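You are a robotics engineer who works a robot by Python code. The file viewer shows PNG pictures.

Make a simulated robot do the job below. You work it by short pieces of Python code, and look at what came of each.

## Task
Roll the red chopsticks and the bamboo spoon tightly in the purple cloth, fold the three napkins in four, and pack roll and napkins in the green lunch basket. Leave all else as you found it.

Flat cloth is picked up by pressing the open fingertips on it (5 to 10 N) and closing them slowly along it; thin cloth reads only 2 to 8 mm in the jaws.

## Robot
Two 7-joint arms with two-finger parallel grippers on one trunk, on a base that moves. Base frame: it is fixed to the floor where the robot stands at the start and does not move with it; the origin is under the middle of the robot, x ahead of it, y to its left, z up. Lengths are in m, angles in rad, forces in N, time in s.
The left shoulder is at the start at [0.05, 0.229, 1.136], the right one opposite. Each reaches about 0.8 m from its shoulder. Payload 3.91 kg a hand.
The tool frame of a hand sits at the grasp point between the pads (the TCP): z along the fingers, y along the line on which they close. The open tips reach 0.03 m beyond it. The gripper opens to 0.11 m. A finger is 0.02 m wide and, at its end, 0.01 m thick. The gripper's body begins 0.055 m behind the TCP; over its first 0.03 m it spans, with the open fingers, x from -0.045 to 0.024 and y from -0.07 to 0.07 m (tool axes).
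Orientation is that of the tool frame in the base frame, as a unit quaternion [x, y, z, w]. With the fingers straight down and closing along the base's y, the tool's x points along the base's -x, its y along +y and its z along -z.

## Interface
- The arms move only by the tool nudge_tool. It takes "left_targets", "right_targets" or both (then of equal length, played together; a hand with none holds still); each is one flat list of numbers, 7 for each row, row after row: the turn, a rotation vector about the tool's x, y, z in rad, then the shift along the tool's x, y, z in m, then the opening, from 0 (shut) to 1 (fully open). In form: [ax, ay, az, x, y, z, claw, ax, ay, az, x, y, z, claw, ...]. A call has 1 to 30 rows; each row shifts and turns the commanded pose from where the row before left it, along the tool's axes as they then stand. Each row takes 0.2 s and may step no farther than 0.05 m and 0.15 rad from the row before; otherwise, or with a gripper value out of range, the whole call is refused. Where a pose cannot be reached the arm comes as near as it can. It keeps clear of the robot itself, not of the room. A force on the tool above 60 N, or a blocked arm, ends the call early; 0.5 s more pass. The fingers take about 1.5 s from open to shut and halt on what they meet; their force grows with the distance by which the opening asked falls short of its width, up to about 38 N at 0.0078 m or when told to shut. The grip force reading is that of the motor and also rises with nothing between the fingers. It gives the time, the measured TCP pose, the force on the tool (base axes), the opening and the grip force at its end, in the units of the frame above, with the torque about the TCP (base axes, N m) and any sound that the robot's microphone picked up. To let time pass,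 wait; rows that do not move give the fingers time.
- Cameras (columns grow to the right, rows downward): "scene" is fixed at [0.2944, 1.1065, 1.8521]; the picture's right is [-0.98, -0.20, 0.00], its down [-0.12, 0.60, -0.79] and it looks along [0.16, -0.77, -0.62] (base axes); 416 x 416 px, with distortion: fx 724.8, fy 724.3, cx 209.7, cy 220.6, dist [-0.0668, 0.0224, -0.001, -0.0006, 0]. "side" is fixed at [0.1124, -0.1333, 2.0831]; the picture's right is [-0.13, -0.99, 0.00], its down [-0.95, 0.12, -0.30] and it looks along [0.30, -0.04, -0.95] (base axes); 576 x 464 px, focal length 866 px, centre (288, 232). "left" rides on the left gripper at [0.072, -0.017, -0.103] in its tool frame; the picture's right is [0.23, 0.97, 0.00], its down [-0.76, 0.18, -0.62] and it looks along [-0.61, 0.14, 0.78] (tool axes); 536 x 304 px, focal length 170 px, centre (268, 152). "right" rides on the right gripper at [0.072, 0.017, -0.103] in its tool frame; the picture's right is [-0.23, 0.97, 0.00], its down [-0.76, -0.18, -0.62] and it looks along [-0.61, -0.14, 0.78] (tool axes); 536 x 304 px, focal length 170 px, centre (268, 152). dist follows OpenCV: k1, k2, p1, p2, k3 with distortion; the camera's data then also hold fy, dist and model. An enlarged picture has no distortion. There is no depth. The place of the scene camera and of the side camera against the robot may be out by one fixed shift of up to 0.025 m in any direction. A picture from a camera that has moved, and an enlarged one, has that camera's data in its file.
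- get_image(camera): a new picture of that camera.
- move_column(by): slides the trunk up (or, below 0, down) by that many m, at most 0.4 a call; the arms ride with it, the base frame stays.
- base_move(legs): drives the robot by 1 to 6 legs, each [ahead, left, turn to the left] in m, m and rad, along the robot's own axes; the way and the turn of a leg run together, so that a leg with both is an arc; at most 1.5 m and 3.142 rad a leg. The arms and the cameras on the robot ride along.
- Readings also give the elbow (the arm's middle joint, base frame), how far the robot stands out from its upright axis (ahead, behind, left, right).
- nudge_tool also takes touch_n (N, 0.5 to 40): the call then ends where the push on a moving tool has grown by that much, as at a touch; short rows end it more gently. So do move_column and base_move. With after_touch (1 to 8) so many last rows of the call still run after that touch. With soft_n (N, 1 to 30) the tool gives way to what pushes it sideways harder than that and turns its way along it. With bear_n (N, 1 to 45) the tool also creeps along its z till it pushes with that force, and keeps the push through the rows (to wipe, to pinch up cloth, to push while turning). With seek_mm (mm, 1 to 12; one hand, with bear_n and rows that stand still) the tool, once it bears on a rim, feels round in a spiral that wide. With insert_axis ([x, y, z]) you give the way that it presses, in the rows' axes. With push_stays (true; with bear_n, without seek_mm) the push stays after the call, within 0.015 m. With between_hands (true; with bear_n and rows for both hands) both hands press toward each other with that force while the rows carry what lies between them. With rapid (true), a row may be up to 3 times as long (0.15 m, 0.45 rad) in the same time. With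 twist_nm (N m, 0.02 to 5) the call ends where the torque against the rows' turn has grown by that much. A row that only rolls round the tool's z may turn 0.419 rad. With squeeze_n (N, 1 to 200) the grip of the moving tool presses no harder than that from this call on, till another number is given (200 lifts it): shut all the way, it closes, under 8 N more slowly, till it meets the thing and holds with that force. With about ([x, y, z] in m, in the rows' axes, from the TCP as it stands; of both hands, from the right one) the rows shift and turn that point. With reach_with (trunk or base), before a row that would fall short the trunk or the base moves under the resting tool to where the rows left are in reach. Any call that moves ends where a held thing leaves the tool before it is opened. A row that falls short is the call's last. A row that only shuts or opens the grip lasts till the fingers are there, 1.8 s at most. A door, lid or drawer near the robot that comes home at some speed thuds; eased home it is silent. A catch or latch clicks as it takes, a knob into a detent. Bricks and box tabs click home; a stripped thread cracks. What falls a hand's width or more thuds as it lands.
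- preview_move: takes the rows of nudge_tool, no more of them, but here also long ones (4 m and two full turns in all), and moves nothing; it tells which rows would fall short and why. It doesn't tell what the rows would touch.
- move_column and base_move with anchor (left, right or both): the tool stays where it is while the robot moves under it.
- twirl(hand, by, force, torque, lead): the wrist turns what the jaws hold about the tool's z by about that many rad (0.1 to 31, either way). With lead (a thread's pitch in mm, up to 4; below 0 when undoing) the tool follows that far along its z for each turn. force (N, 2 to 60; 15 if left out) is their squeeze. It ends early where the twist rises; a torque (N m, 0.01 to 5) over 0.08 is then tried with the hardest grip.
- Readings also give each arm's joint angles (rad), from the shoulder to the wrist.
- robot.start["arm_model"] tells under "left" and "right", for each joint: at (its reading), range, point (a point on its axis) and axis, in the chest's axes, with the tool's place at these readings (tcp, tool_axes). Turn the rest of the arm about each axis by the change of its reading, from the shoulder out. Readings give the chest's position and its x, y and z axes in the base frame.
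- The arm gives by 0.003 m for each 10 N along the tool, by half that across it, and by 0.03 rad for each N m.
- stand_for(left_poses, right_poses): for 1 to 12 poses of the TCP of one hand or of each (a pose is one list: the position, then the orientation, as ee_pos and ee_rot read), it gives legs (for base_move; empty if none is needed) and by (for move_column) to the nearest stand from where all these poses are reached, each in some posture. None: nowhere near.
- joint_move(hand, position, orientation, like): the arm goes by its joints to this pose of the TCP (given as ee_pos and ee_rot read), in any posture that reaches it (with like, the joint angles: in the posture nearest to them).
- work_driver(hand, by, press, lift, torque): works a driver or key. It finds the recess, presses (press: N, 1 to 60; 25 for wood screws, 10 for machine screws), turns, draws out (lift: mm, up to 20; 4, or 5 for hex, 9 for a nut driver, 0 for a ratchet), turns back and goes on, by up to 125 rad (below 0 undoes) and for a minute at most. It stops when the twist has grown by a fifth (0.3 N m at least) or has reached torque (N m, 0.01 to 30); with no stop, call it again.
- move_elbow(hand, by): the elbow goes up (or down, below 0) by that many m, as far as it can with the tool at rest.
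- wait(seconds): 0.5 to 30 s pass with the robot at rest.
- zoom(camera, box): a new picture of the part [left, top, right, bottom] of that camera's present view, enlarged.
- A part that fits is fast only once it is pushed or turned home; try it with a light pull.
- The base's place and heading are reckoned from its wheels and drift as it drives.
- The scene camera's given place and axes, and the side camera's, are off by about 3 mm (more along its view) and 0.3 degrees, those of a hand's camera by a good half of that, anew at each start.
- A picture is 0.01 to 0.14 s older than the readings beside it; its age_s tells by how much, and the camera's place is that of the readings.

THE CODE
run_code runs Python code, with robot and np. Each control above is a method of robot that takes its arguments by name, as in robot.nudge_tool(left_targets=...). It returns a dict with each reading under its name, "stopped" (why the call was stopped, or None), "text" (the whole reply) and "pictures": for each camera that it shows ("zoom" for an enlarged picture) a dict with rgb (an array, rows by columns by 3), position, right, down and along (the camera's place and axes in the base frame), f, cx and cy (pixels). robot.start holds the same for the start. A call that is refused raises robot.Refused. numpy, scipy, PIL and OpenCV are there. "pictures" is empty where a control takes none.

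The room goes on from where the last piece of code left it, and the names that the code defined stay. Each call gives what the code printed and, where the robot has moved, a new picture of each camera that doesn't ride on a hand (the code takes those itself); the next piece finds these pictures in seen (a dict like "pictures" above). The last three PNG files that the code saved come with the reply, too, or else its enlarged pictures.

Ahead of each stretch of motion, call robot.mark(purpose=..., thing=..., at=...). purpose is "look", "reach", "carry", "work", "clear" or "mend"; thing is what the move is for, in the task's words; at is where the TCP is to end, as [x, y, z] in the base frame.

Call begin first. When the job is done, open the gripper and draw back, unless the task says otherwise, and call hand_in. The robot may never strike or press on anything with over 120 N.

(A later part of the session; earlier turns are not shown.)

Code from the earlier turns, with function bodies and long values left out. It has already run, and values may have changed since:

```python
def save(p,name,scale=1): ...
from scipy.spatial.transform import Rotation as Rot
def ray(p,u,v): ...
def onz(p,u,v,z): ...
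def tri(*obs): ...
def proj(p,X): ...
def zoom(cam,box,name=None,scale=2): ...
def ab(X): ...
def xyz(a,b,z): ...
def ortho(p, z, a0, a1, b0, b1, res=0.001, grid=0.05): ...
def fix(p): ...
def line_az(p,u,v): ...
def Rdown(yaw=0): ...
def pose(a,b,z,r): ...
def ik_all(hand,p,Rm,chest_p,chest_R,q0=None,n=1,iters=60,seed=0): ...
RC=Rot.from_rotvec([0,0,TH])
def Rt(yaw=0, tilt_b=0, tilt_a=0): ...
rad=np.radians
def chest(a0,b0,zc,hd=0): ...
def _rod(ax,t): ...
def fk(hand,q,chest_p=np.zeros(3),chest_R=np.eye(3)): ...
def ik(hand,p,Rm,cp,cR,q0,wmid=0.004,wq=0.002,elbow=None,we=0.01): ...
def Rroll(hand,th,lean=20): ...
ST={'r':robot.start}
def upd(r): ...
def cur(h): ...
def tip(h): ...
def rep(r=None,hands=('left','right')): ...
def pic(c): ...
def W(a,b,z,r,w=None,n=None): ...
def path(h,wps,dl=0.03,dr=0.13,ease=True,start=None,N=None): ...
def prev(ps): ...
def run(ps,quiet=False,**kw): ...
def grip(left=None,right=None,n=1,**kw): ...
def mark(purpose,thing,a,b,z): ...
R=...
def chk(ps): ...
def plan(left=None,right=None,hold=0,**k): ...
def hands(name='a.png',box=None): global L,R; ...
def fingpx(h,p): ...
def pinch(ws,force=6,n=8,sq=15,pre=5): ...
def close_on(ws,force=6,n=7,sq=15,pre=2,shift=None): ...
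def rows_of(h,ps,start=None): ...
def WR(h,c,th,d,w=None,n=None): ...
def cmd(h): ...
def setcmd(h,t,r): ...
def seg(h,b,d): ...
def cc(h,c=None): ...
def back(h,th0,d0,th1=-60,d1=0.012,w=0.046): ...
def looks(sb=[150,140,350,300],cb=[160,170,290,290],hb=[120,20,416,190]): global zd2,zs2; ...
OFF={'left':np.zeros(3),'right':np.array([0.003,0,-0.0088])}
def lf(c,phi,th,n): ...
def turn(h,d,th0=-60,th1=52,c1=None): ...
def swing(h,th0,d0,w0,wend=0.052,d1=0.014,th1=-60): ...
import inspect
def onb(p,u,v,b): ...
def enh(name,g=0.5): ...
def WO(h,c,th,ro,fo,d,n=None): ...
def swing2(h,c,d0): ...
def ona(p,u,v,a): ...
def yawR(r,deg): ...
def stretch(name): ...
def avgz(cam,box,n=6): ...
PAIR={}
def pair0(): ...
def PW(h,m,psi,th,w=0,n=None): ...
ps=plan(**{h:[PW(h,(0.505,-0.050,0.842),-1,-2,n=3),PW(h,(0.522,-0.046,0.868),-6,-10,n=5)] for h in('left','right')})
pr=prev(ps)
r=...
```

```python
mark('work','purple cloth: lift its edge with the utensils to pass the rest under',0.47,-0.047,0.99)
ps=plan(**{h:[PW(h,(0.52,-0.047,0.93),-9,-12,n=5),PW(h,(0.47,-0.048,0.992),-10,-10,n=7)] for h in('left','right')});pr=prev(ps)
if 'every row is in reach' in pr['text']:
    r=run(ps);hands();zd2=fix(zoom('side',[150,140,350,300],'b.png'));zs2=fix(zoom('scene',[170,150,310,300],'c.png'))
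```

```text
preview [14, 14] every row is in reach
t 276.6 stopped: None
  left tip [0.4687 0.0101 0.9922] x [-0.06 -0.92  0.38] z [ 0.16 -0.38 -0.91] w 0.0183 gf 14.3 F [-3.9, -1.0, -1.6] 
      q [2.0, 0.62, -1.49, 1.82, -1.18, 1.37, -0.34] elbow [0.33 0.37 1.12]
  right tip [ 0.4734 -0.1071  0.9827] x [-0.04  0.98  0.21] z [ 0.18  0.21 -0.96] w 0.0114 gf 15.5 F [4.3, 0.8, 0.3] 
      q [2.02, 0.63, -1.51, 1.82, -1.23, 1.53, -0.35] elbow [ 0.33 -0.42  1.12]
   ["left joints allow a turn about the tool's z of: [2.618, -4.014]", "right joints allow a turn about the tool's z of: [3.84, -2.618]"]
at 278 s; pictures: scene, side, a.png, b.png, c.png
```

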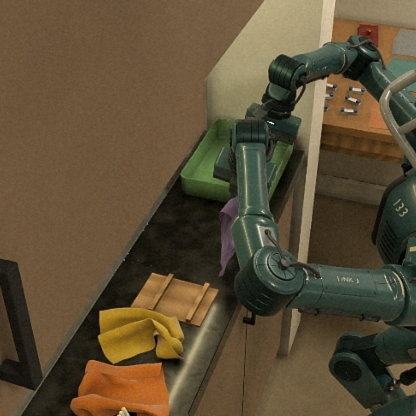

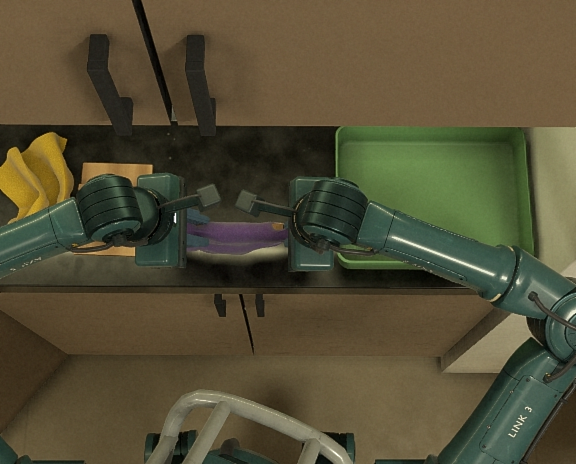

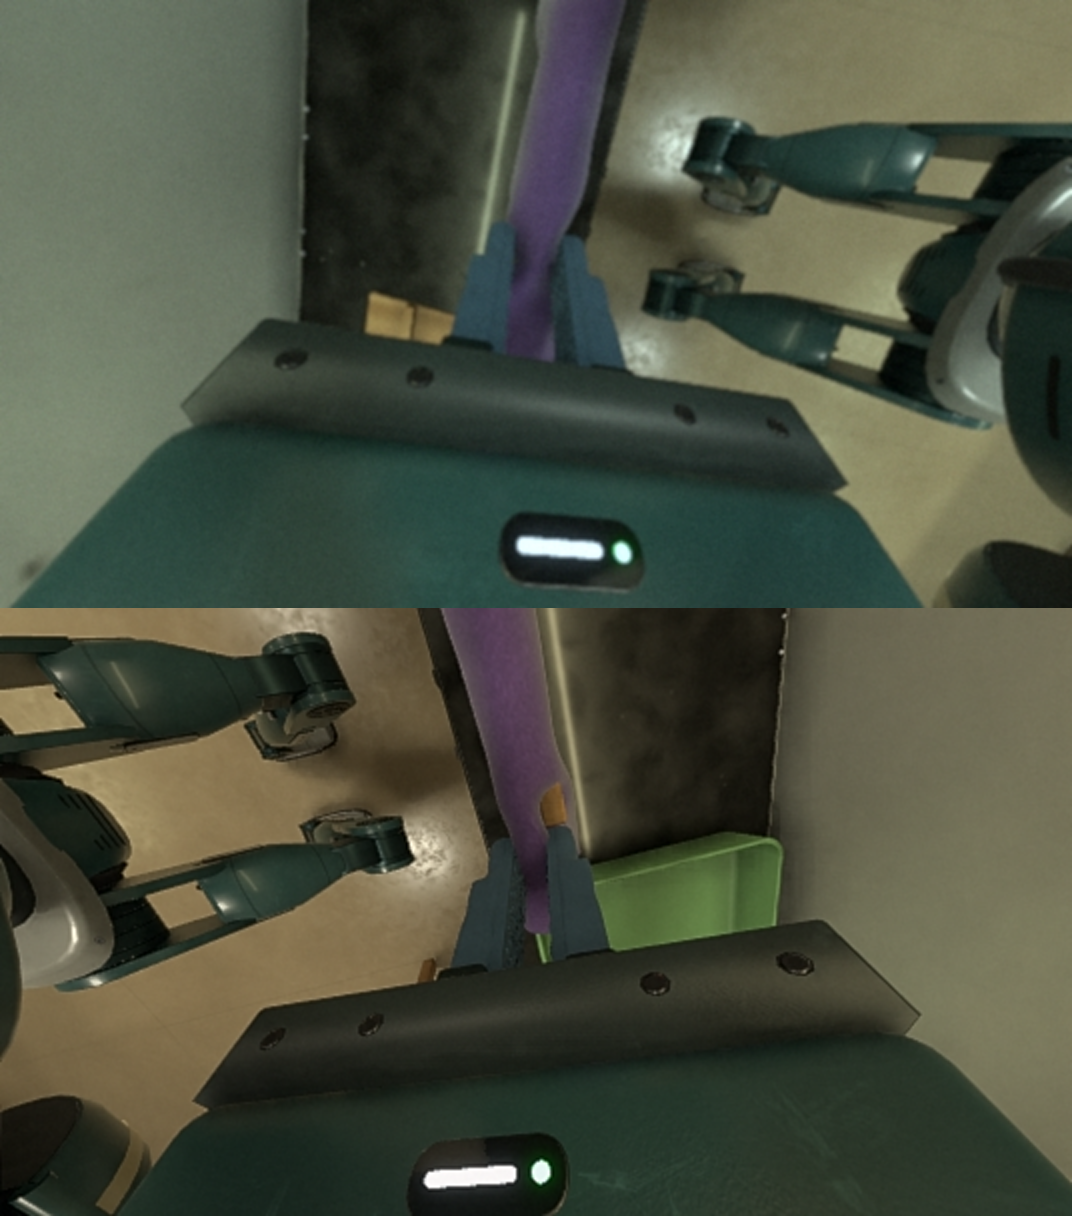

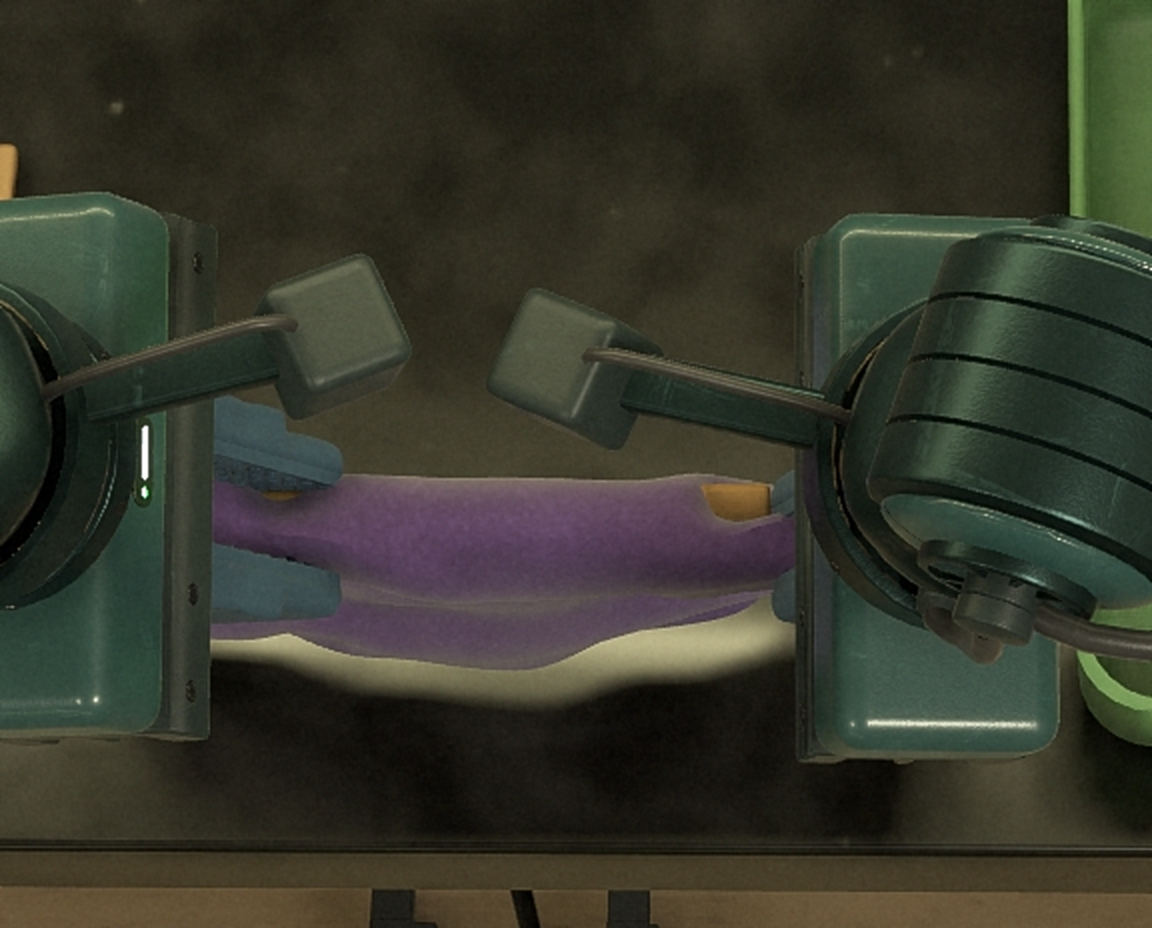

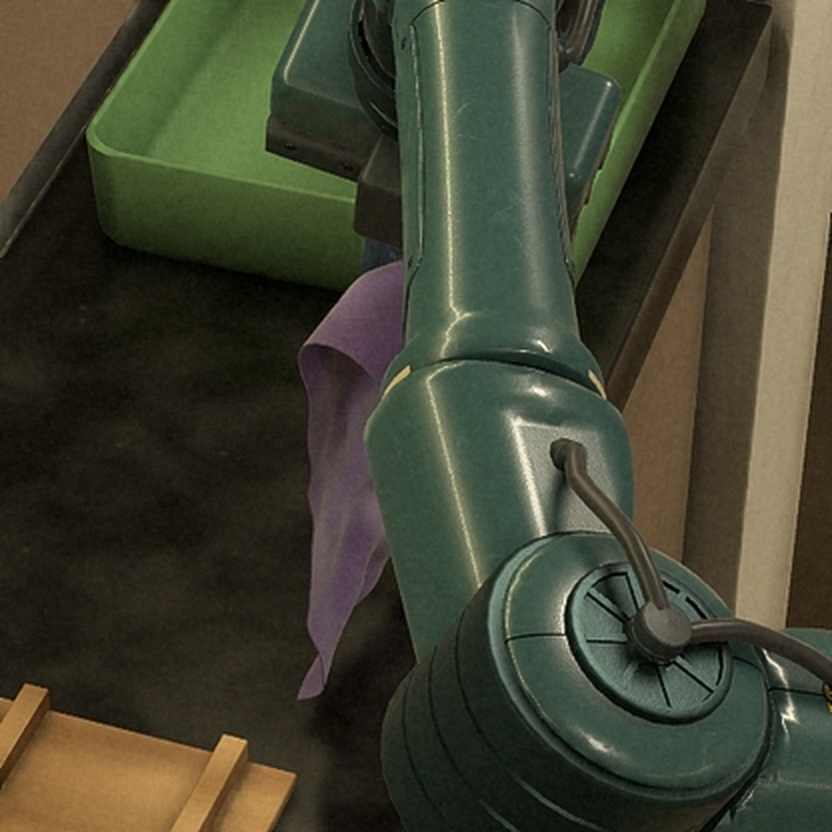

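```python
mark('work','purple cloth: lay its long part under the utensils',0.632,-0.045,0.837)
path=[((0.52,-0.047,0.981),-10,4),((0.585,-0.045,0.915),-14,7),((0.646,-0.044,0.853),-18,7),((0.644,-0.044,0.843),-16,2),((0.634,-0.044,0.8365),-13,2.5)]
ps=plan(**{h:[PW(h,m,-10,th,n=n) for m,th,n in path] for h in('left','right')});pr=prev(ps)
if 'every row is in reach' in pr['text']:
    r=run(ps);looks(sb=[150,130,350,291],cb=[130,170,270,300])
```

```text
Traceback (most recent call last):
  File "code94", line 3, in <module>
    ps=plan(**{h:[PW(h,m,-10,th,n=n) for m,th,n in path] for h in('left','right')});pr=prev(ps)
  File "code24", line 10, in plan
    ps=_plan(left,right,hold,**k)
  File "code16", line 30, in plan
    ps={h:path(h,w,**k) for h,w in(('left',left),('right',right)) if w}
          ~~~~^^^^^^^^^
TypeError: 'list' object is not callable
at 278 s; pictures: none, as the robot has not moved
```

```python
import linecache
way=path
src=''.join(linecache.getlines('code16'))
exec(src[src.index('def path'):src.index('def rows_of')],globals())
ps=plan(**{h:[PW(h,m,-10,th,n=n) for m,th,n in way] for h in('left','right')});pr=prev(ps)
if 'every row is in reach' in pr['text']:
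    r=run(ps);looks(sb=[150,130,350,291],cb=[130,170,270,300])
```

```text
preview [25, 25] every row is in reach
t 286.3 stopped: None
  left tip [0.6352 0.016  0.8378] x [-0.08 -0.92  0.37] z [ 0.21 -0.38 -0.9 ] w 0.018 gf 14.1 F [-3.4, 0.5, -1.8] 
      q [1.66, 0.43, -1.62, 1.29, -1.38, 1.14, -0.78] elbow [0.38 0.31 1.03]
  right tip [ 0.637  -0.1029  0.8264] x [-0.05  0.98  0.2 ] z [ 0.22  0.21 -0.95] w 0.0114 gf 16.1 F [3.3, -0.7, 0.7] 
      q [1.69, 0.42, -1.67, 1.29, -1.49, 1.24, -0.72] elbow [ 0.38 -0.37  1.04]
   ["left joints allow a turn about the tool's z of: [2.094, -3.84]", "right joints allow a turn about the tool's z of: [3.665, -2.269]"]
at 288 s; pictures: scene, side, a.png, b.png, c.png
```

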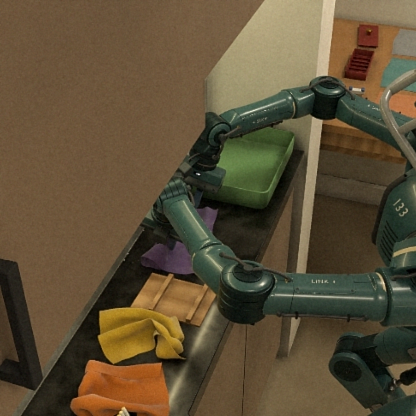

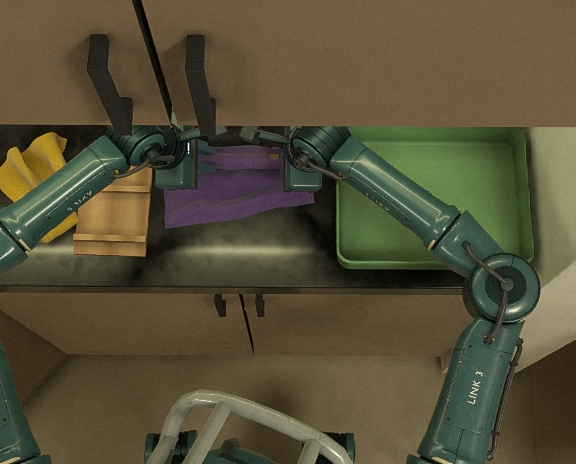

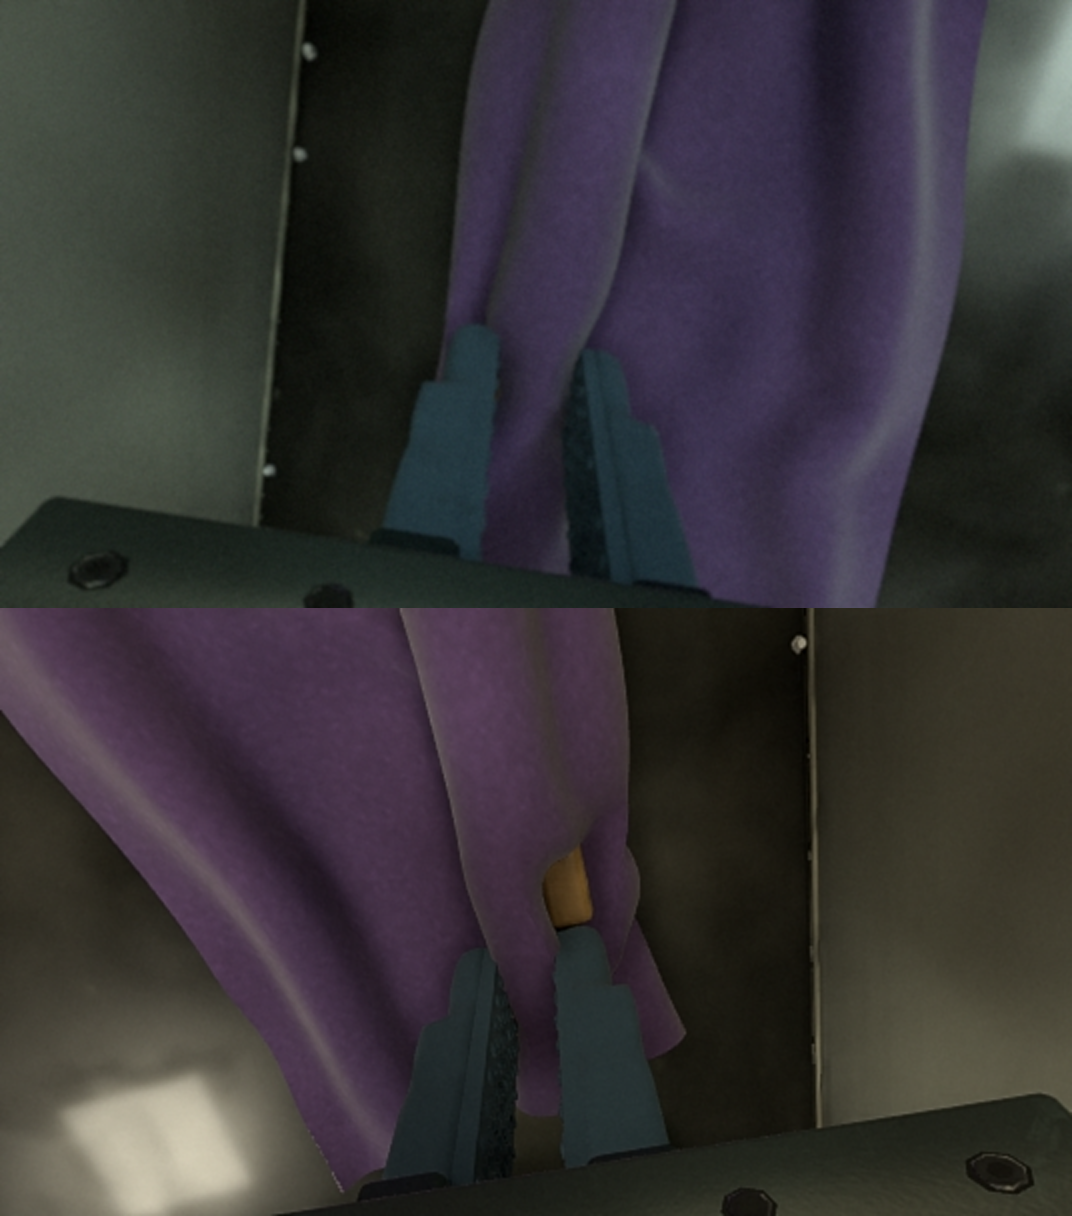

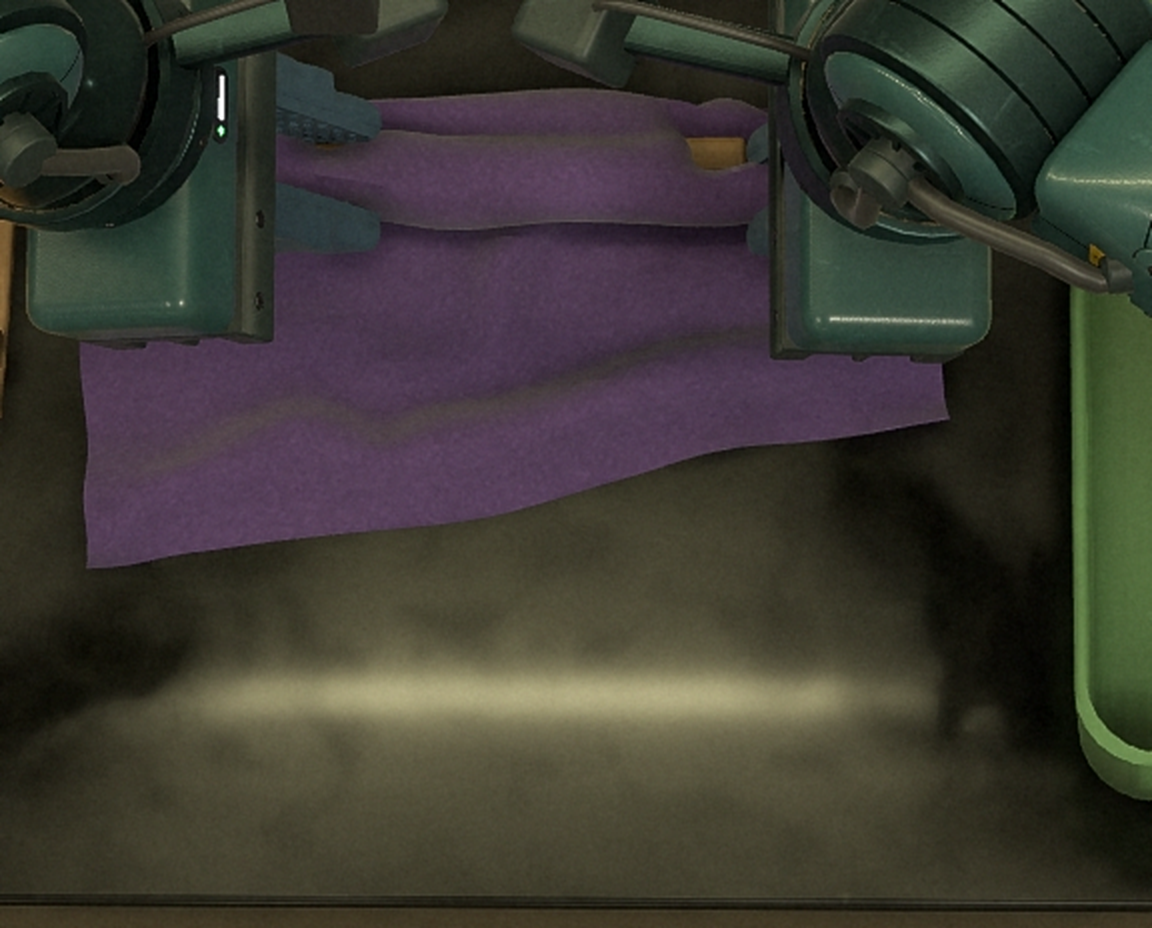

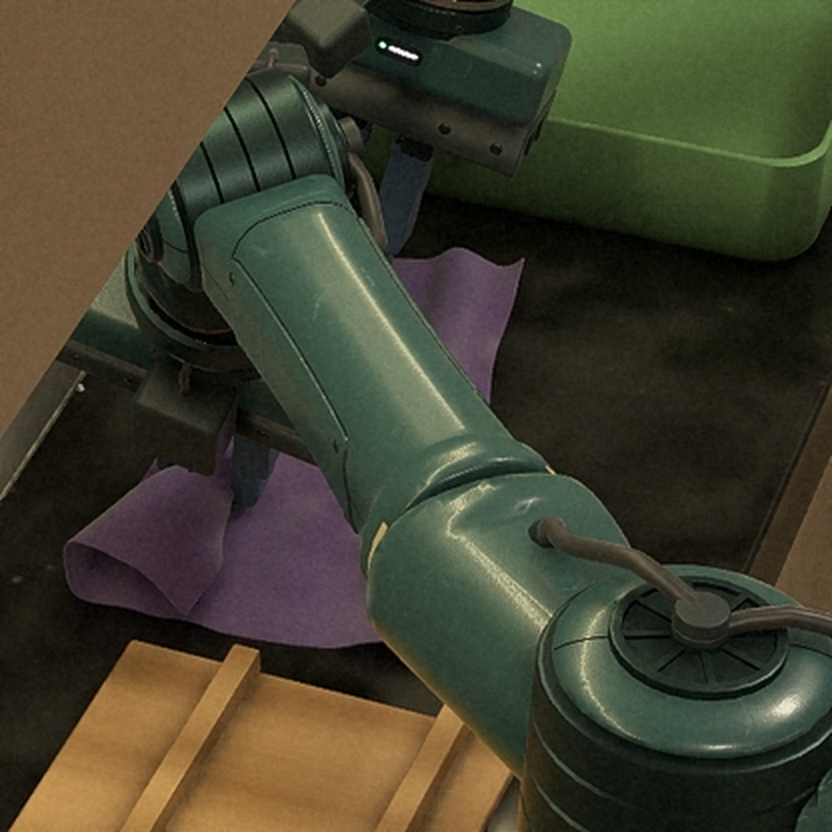

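```python
E=[ab(onz(zd2,u/2,v/2,0.8265)) for u,v in[(88,568),(200,552),(350,533),(500,514),(720,451),(830,438),(948,418)]];print(np.round(E,4))
aE=lambda b:np.interp(-b,[-e[1] for e in E],[e[0] for e in E])
tr=tip('right');r0=cur('right')[1]
RR=yawR(Rroll('right',0,12),6)
a_p=aE(-0.11)+0.006+0.013+0.003
rw=[W(tr[0],tr[1],tr[2]+0.002,r0,0.026,n=3),W(tr[0]-0.008,tr[1]-0.002,0.856,Rroll('right',-10,12),0.03,n=4),W(a_p+0.004,-0.105,0.85,RR,0.026,n=4),W(a_p,-0.105,0.8235,RR,0.026,n=4)]
ps=plan(right=rw);pr=prev(ps)
mark('reach','free edge of the purple cloth',a_p,-0.105,0.85)
if 'every row is in reach' in pr['text']:
    r=run(ps);looks(sb=[150,130,350,291],cb=[130,170,270,300])
```

```text
[[ 0.5273  0.0845  0.8265]
 [ 0.5317  0.0549  0.8265]
 [ 0.537   0.0151  0.8265]
 [ 0.5424 -0.0248  0.8265]
 [ 0.5601 -0.0834  0.8265]
 [ 0.5638 -0.1129  0.8265]
 [ 0.5695 -0.1446  0.8265]]
preview [17] every row is in reach
t 294.3 stopped: None
  right tip [ 0.5843 -0.1058  0.8224] x [-0.1   0.97  0.21] z [-0.03  0.2  -0.98] w 0.0273 gf 0.1 F [0.6, 0.1, -0.3] 
      q [1.67, 0.42, -1.63, 1.27, -1.32, 1.44, -0.83] elbow [ 0.38 -0.36  1.03]
   ["right joints allow a turn about the tool's z of: [4.189, -2.094]"]
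at 296 s; pictures: scene, side, a.png, b.png, c.png
```

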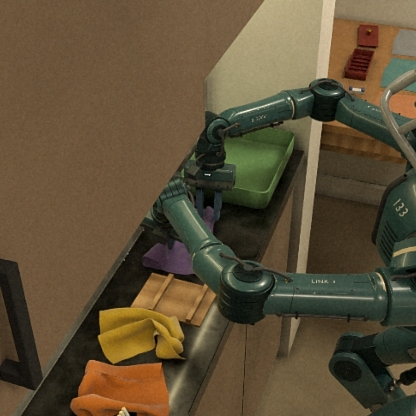

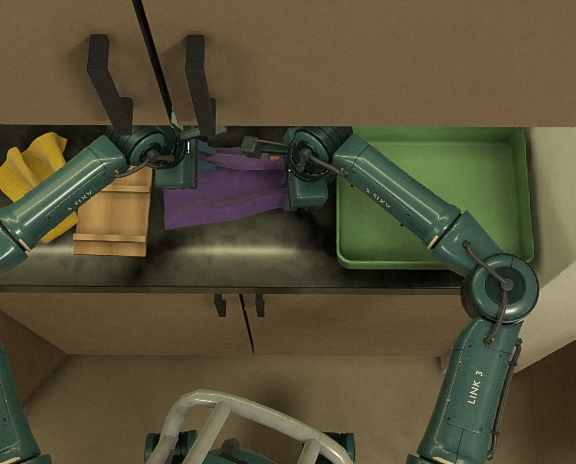

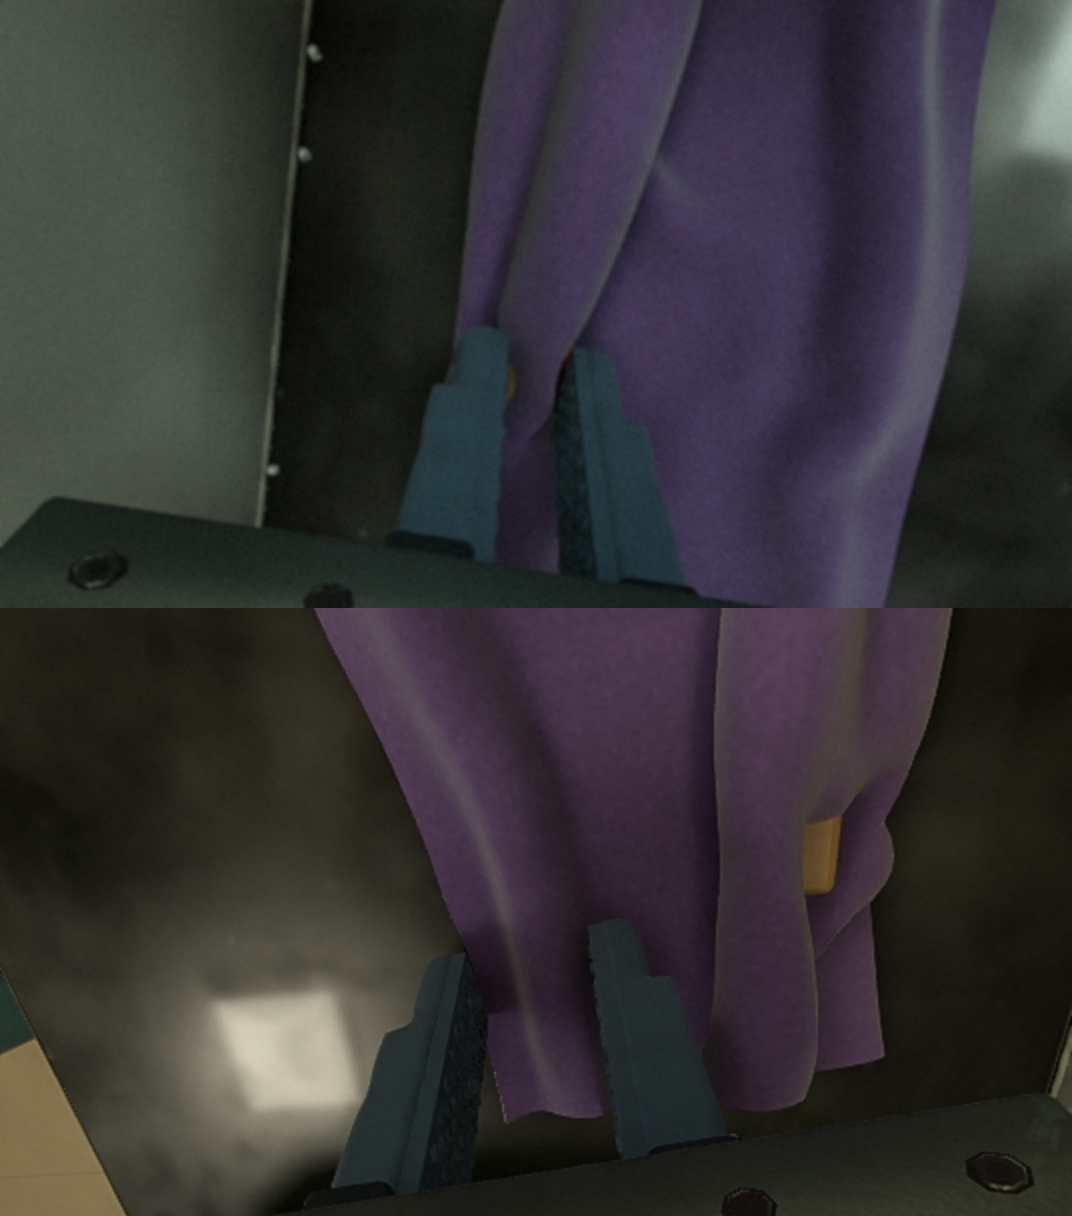

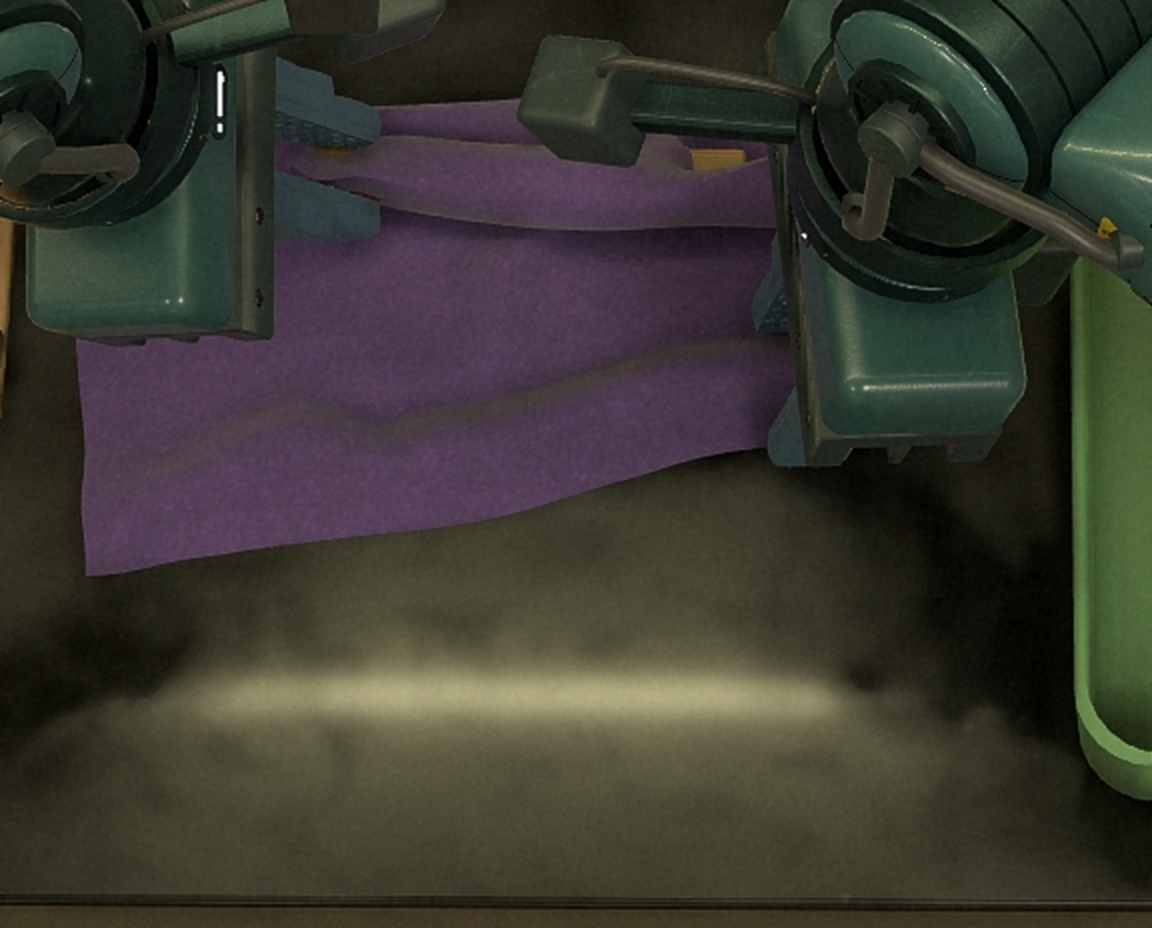

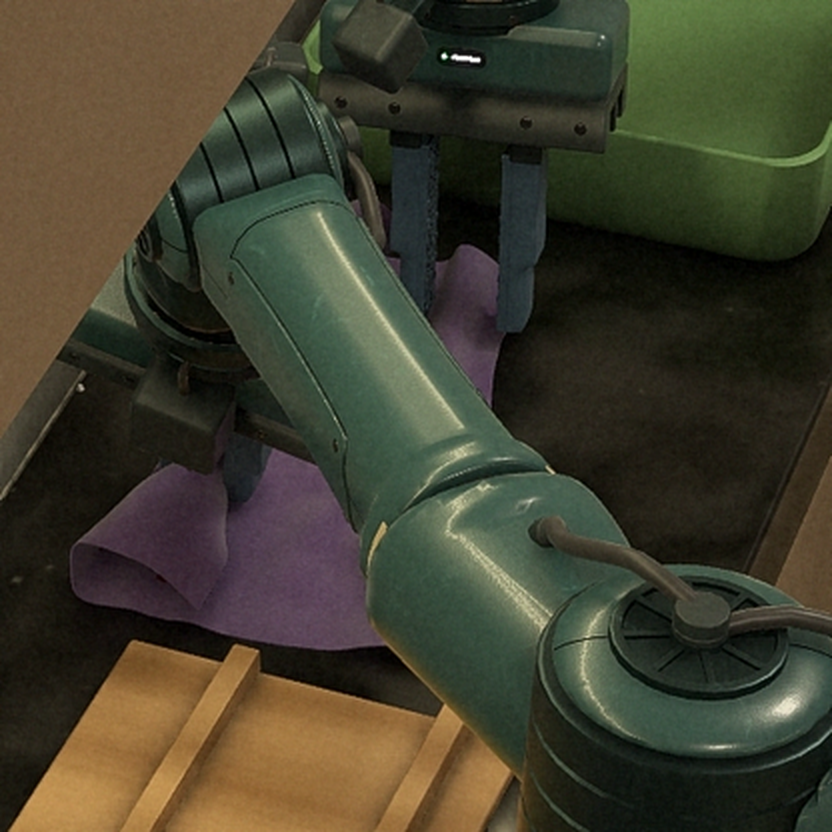

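```python
rep()
for uv in[(315,610),(400,790),(463,948),(490,1014),(505,1120),(512,940),(535,1075),(716,800),(712,1000),(815,1050),(884,1055),(893,860),(820,855)]:
    print(uv,np.round(ab(onz(R,uv[0]/2,(uv[1]-608)/2,0.818)),4),np.round(ab(onz(R,uv[0]/2,(uv[1]-608)/2,0.83)),4))
Rz=zoom('right',[200,60,380,170],'a.png');enh('a.png',0.6)
Lz=zoom('left',[225,70,315,140],'b.png');enh('b.png',0.6)
```

```text
t 294.3 stopped: None
  left tip [0.6359 0.0164 0.8382] x [-0.08 -0.92  0.38] z [ 0.21 -0.38 -0.9 ] w 0.0141 gf 13.9 F [-0.1, -0.5, -0.7] 
      q [1.66, 0.43, -1.62, 1.29, -1.38, 1.14, -0.78] elbow [0.38 0.31 1.03]
  right tip [ 0.5843 -0.1058  0.8224] x [-0.1   0.97  0.21] z [-0.03  0.2  -0.98] w 0.0273 gf 0.1 F [0.6, 0.1, -0.3] 
      q [1.67, 0.42, -1.63, 1.27, -1.32, 1.44, -0.83] elbow [ 0.38 -0.36  1.03]
   ["right joints allow a turn about the tool's z of: [4.189, -2.094]"]
(315, 610) [ 0.547  -0.0252  0.818 ] [ 0.551 -0.028  0.83 ]
(400, 790) [ 0.5572 -0.0596  0.818 ] [ 0.5604 -0.0596  0.83  ]
(463, 948) [ 0.5654 -0.0967  0.818 ] [ 0.5679 -0.0938  0.83  ]
(490, 1014) [ 0.5696 -0.1149  0.818 ] [ 0.5718 -0.1106  0.83  ]
(505, 1120) [ 0.569  -0.1476  0.818 ] [ 0.5713 -0.1406  0.83  ]
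(512, 940) [ 0.578 -0.096  0.818] [ 0.5795 -0.0931  0.83  ]
(535, 1075) [ 0.5794 -0.1339  0.818 ] [ 0.5808 -0.128   0.83  ]
(716, 800) [ 0.6274 -0.0696  0.818 ] [ 0.625  -0.0689  0.83  ]
(712, 1000) [ 0.6272 -0.1165  0.818 ] [ 0.6248 -0.112   0.83  ]
(815, 1050) [ 0.6541 -0.133   0.818 ] [ 0.6495 -0.1272  0.83  ]
(884, 1055) [ 0.6718 -0.1361  0.818 ] [ 0.6658 -0.13    0.83  ]
(893, 860) [ 0.6671 -0.0866  0.818 ] [ 0.6615 -0.0845  0.83  ]
(820, 855) [ 0.6509 -0.0838  0.818 ] [ 0.6466 -0.0819  0.83  ]
at 298 s; pictures: a.png, b.png
```

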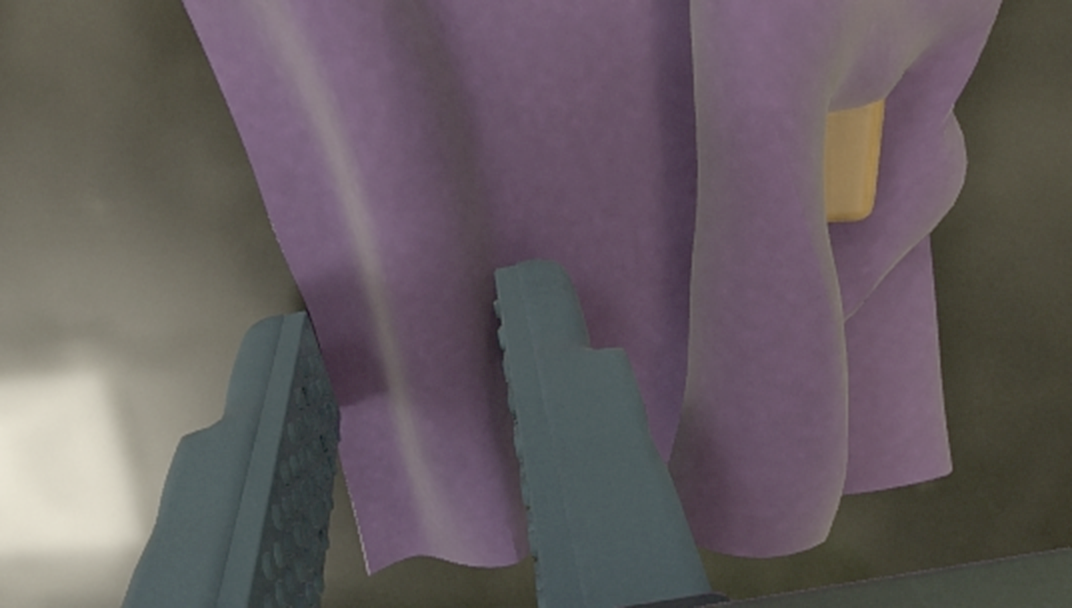

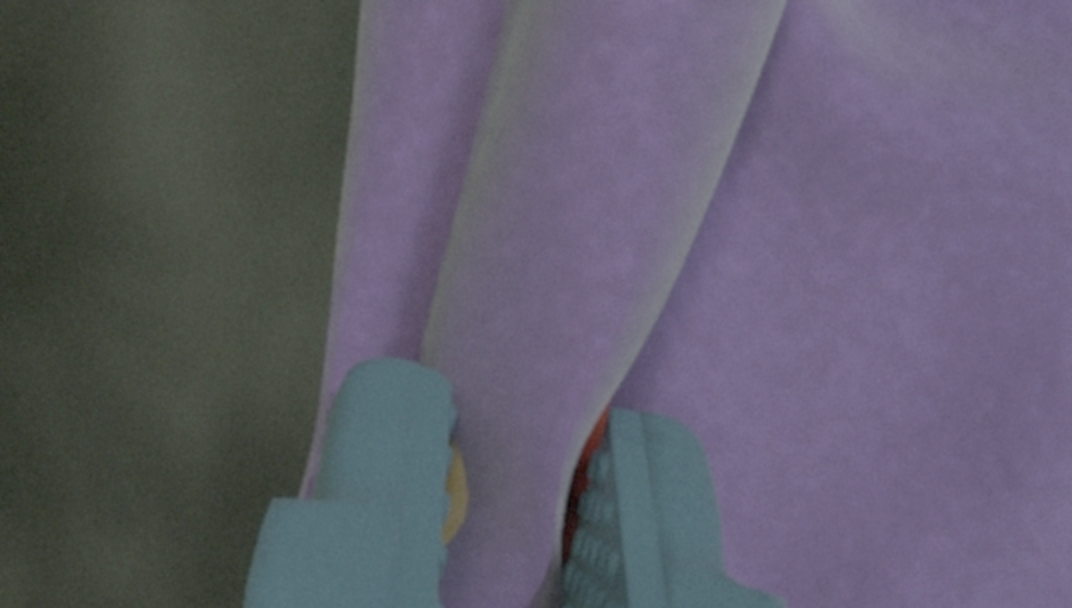

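```python
mark('work','purple cloth: pinch the free edge and pull the turn tight',0.51,-0.105,0.83)
r=run(plan(right=[W(0.5885,-0.105,0.8222,RR,0.026,n=1)],ease=False),quiet=True)
r=close_on({'right':0.026},force=5,n=7,sq=15,pre=2)
tl=tip('left');tr=tip('right');rl0=cur('left')[1]
if ST['r']['right_grip_width']<0.008:
    ps=plan(left=[W(tl[0]-0.004,tl[1],tl[2]+0.001,rl0,0,n=4),W(tl[0]-0.05,tl[1],tl[2],Rroll('left',-8,22),0,n=7)],
            right=[W(tr[0]-0.032,tr[1],tr[2]+0.004,yawR(Rroll('right',-5,12),3),0,n=4),W(tr[0]-0.08,tr[1],tr[2]+0.004,Rroll('right',-8,12),0,n=7)]);pr=prev(ps)
    r=run(ps)
looks(sb=[150,130,350,291],cb=[130,170,270,300])
```

```text
t 301.1 stopped: None
  right tip [ 0.5878 -0.1028  0.8198] x [-0.1   0.97  0.22] z [-0.01  0.21 -0.98] w 0.0086 gf 13.5 F [-0.4, 1.1, 5.3] 
      q [1.66, 0.41, -1.63, 1.27, -1.33, 1.42, -0.82] elbow [ 0.38 -0.36  1.03]
   ["right joints allow a turn about the tool's z of: [4.189, -2.094]"]
at 302 s; pictures: scene, side, a.png, b.png, c.png
```

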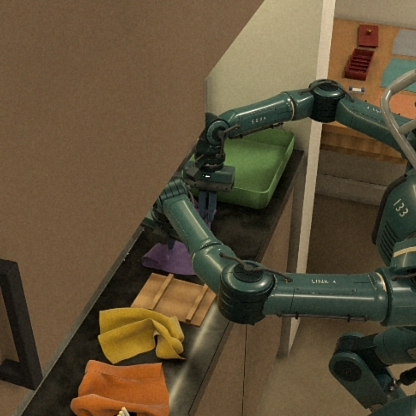

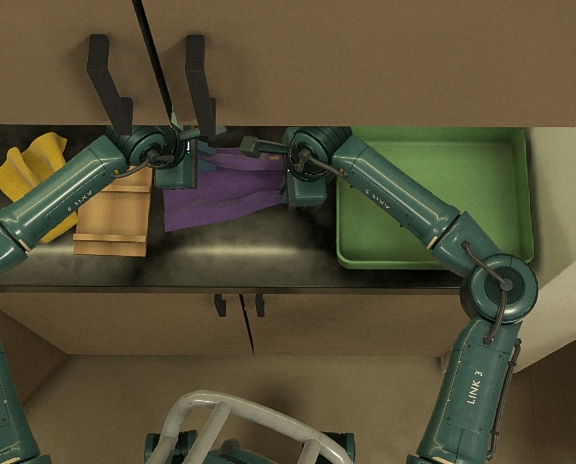

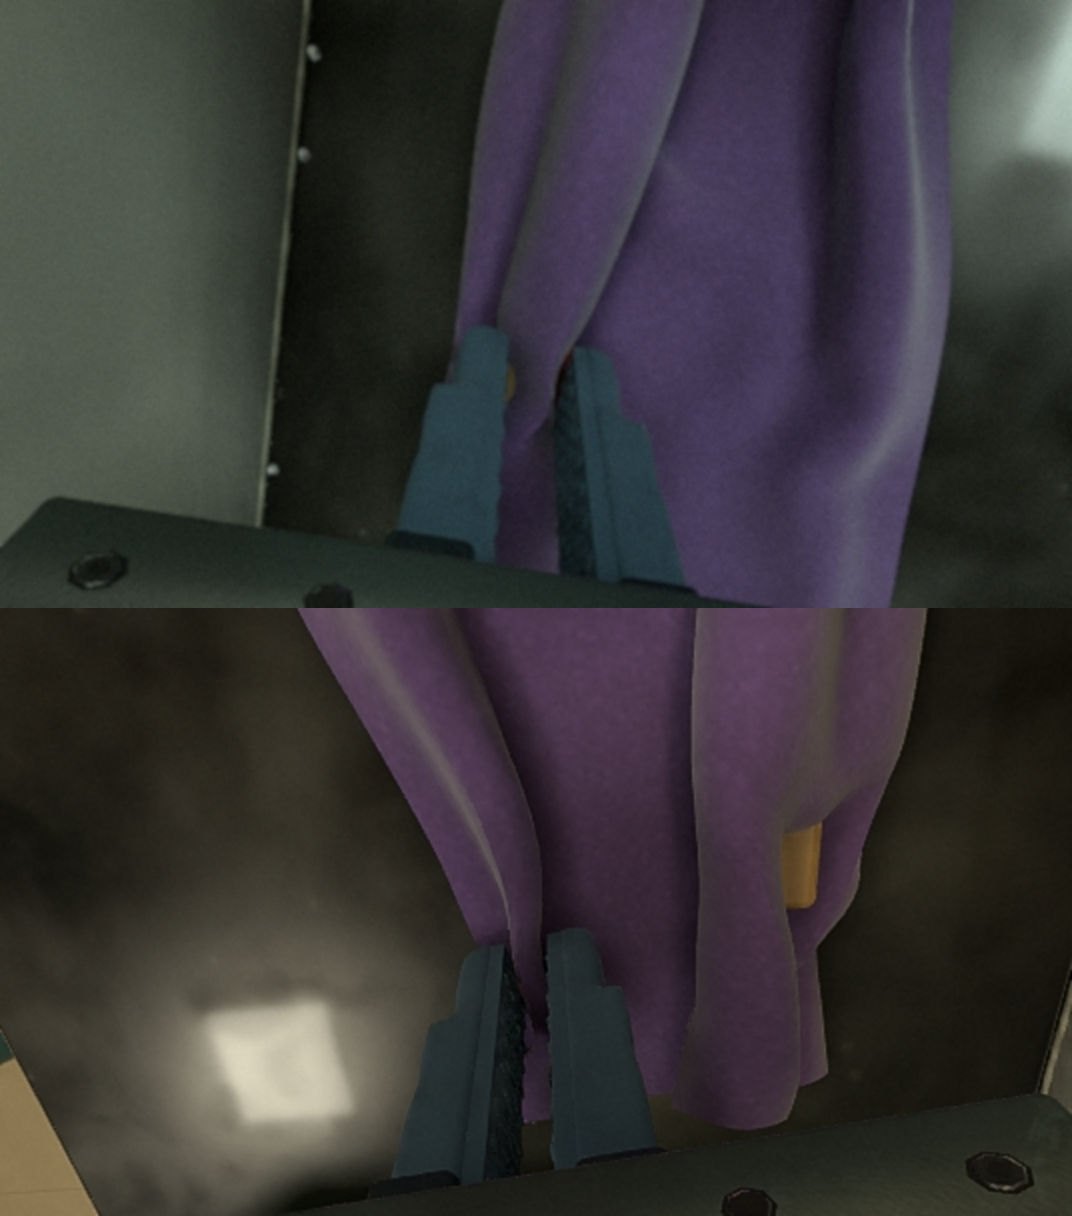

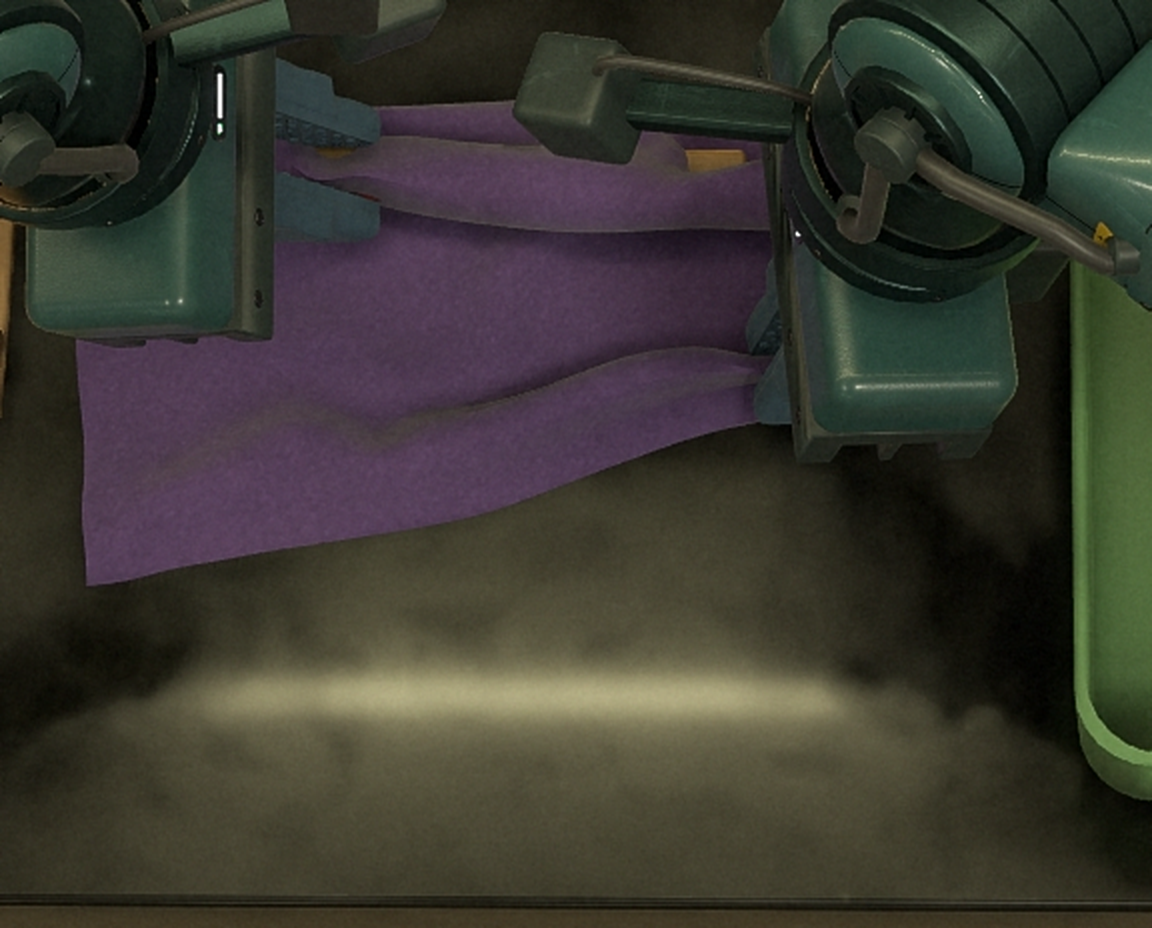

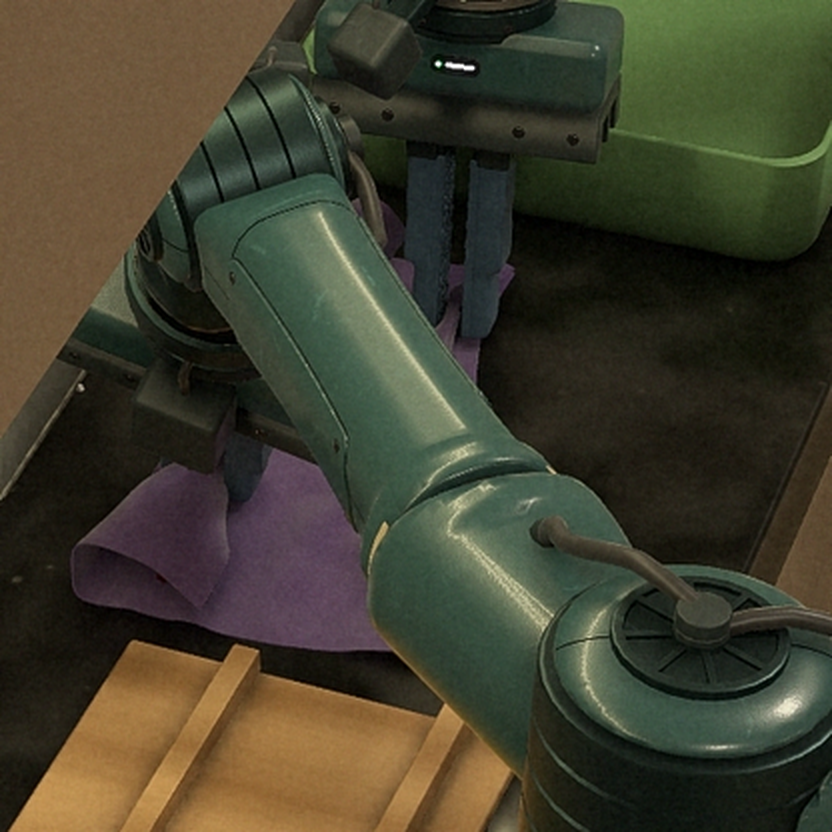

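```python
tl=tip('left');tr=tip('right');rl0=cur('left')[1]
r=run(plan(right=[W(tr[0],tr[1],tr[2]+0.003,cur('right')[1],0,n=2)],hold=1,ease=False))
r=run(plan(right=[W(tr[0]-0.026,tr[1],tr[2]+0.005,yawR(Rroll('right',-5,12),3),0,n=5)]))
looks(sb=[150,130,350,291],cb=[130,170,270,300])
```

```text
t 302.4 stopped: None
  right tip [ 0.5883 -0.1028  0.8213] x [-0.1   0.97  0.21] z [-0.02  0.21 -0.98] w 0.0086 gf 13.1 F [0.7, 0.0, -0.1] 
      q [1.66, 0.41, -1.63, 1.27, -1.33, 1.43, -0.82] elbow [ 0.38 -0.36  1.03]
   ["right joints allow a turn about the tool's z of: [4.189, -2.094]"]
t 304.0 stopped: None
  right tip [ 0.5623 -0.103   0.8245] x [-0.07  0.98  0.21] z [ 0.07  0.22 -0.97] w 0.0086 gf 13.0 F [1.0, 0.6, -0.3] 
      q [1.69, 0.51, -1.64, 1.51, -1.41, 1.35, -0.64] elbow [ 0.37 -0.39  1.04]
   ["right joints allow a turn about the tool's z of: [3.665, -2.269]"]
at 305 s; pictures: scene, side, a.png, b.png, c.png
```

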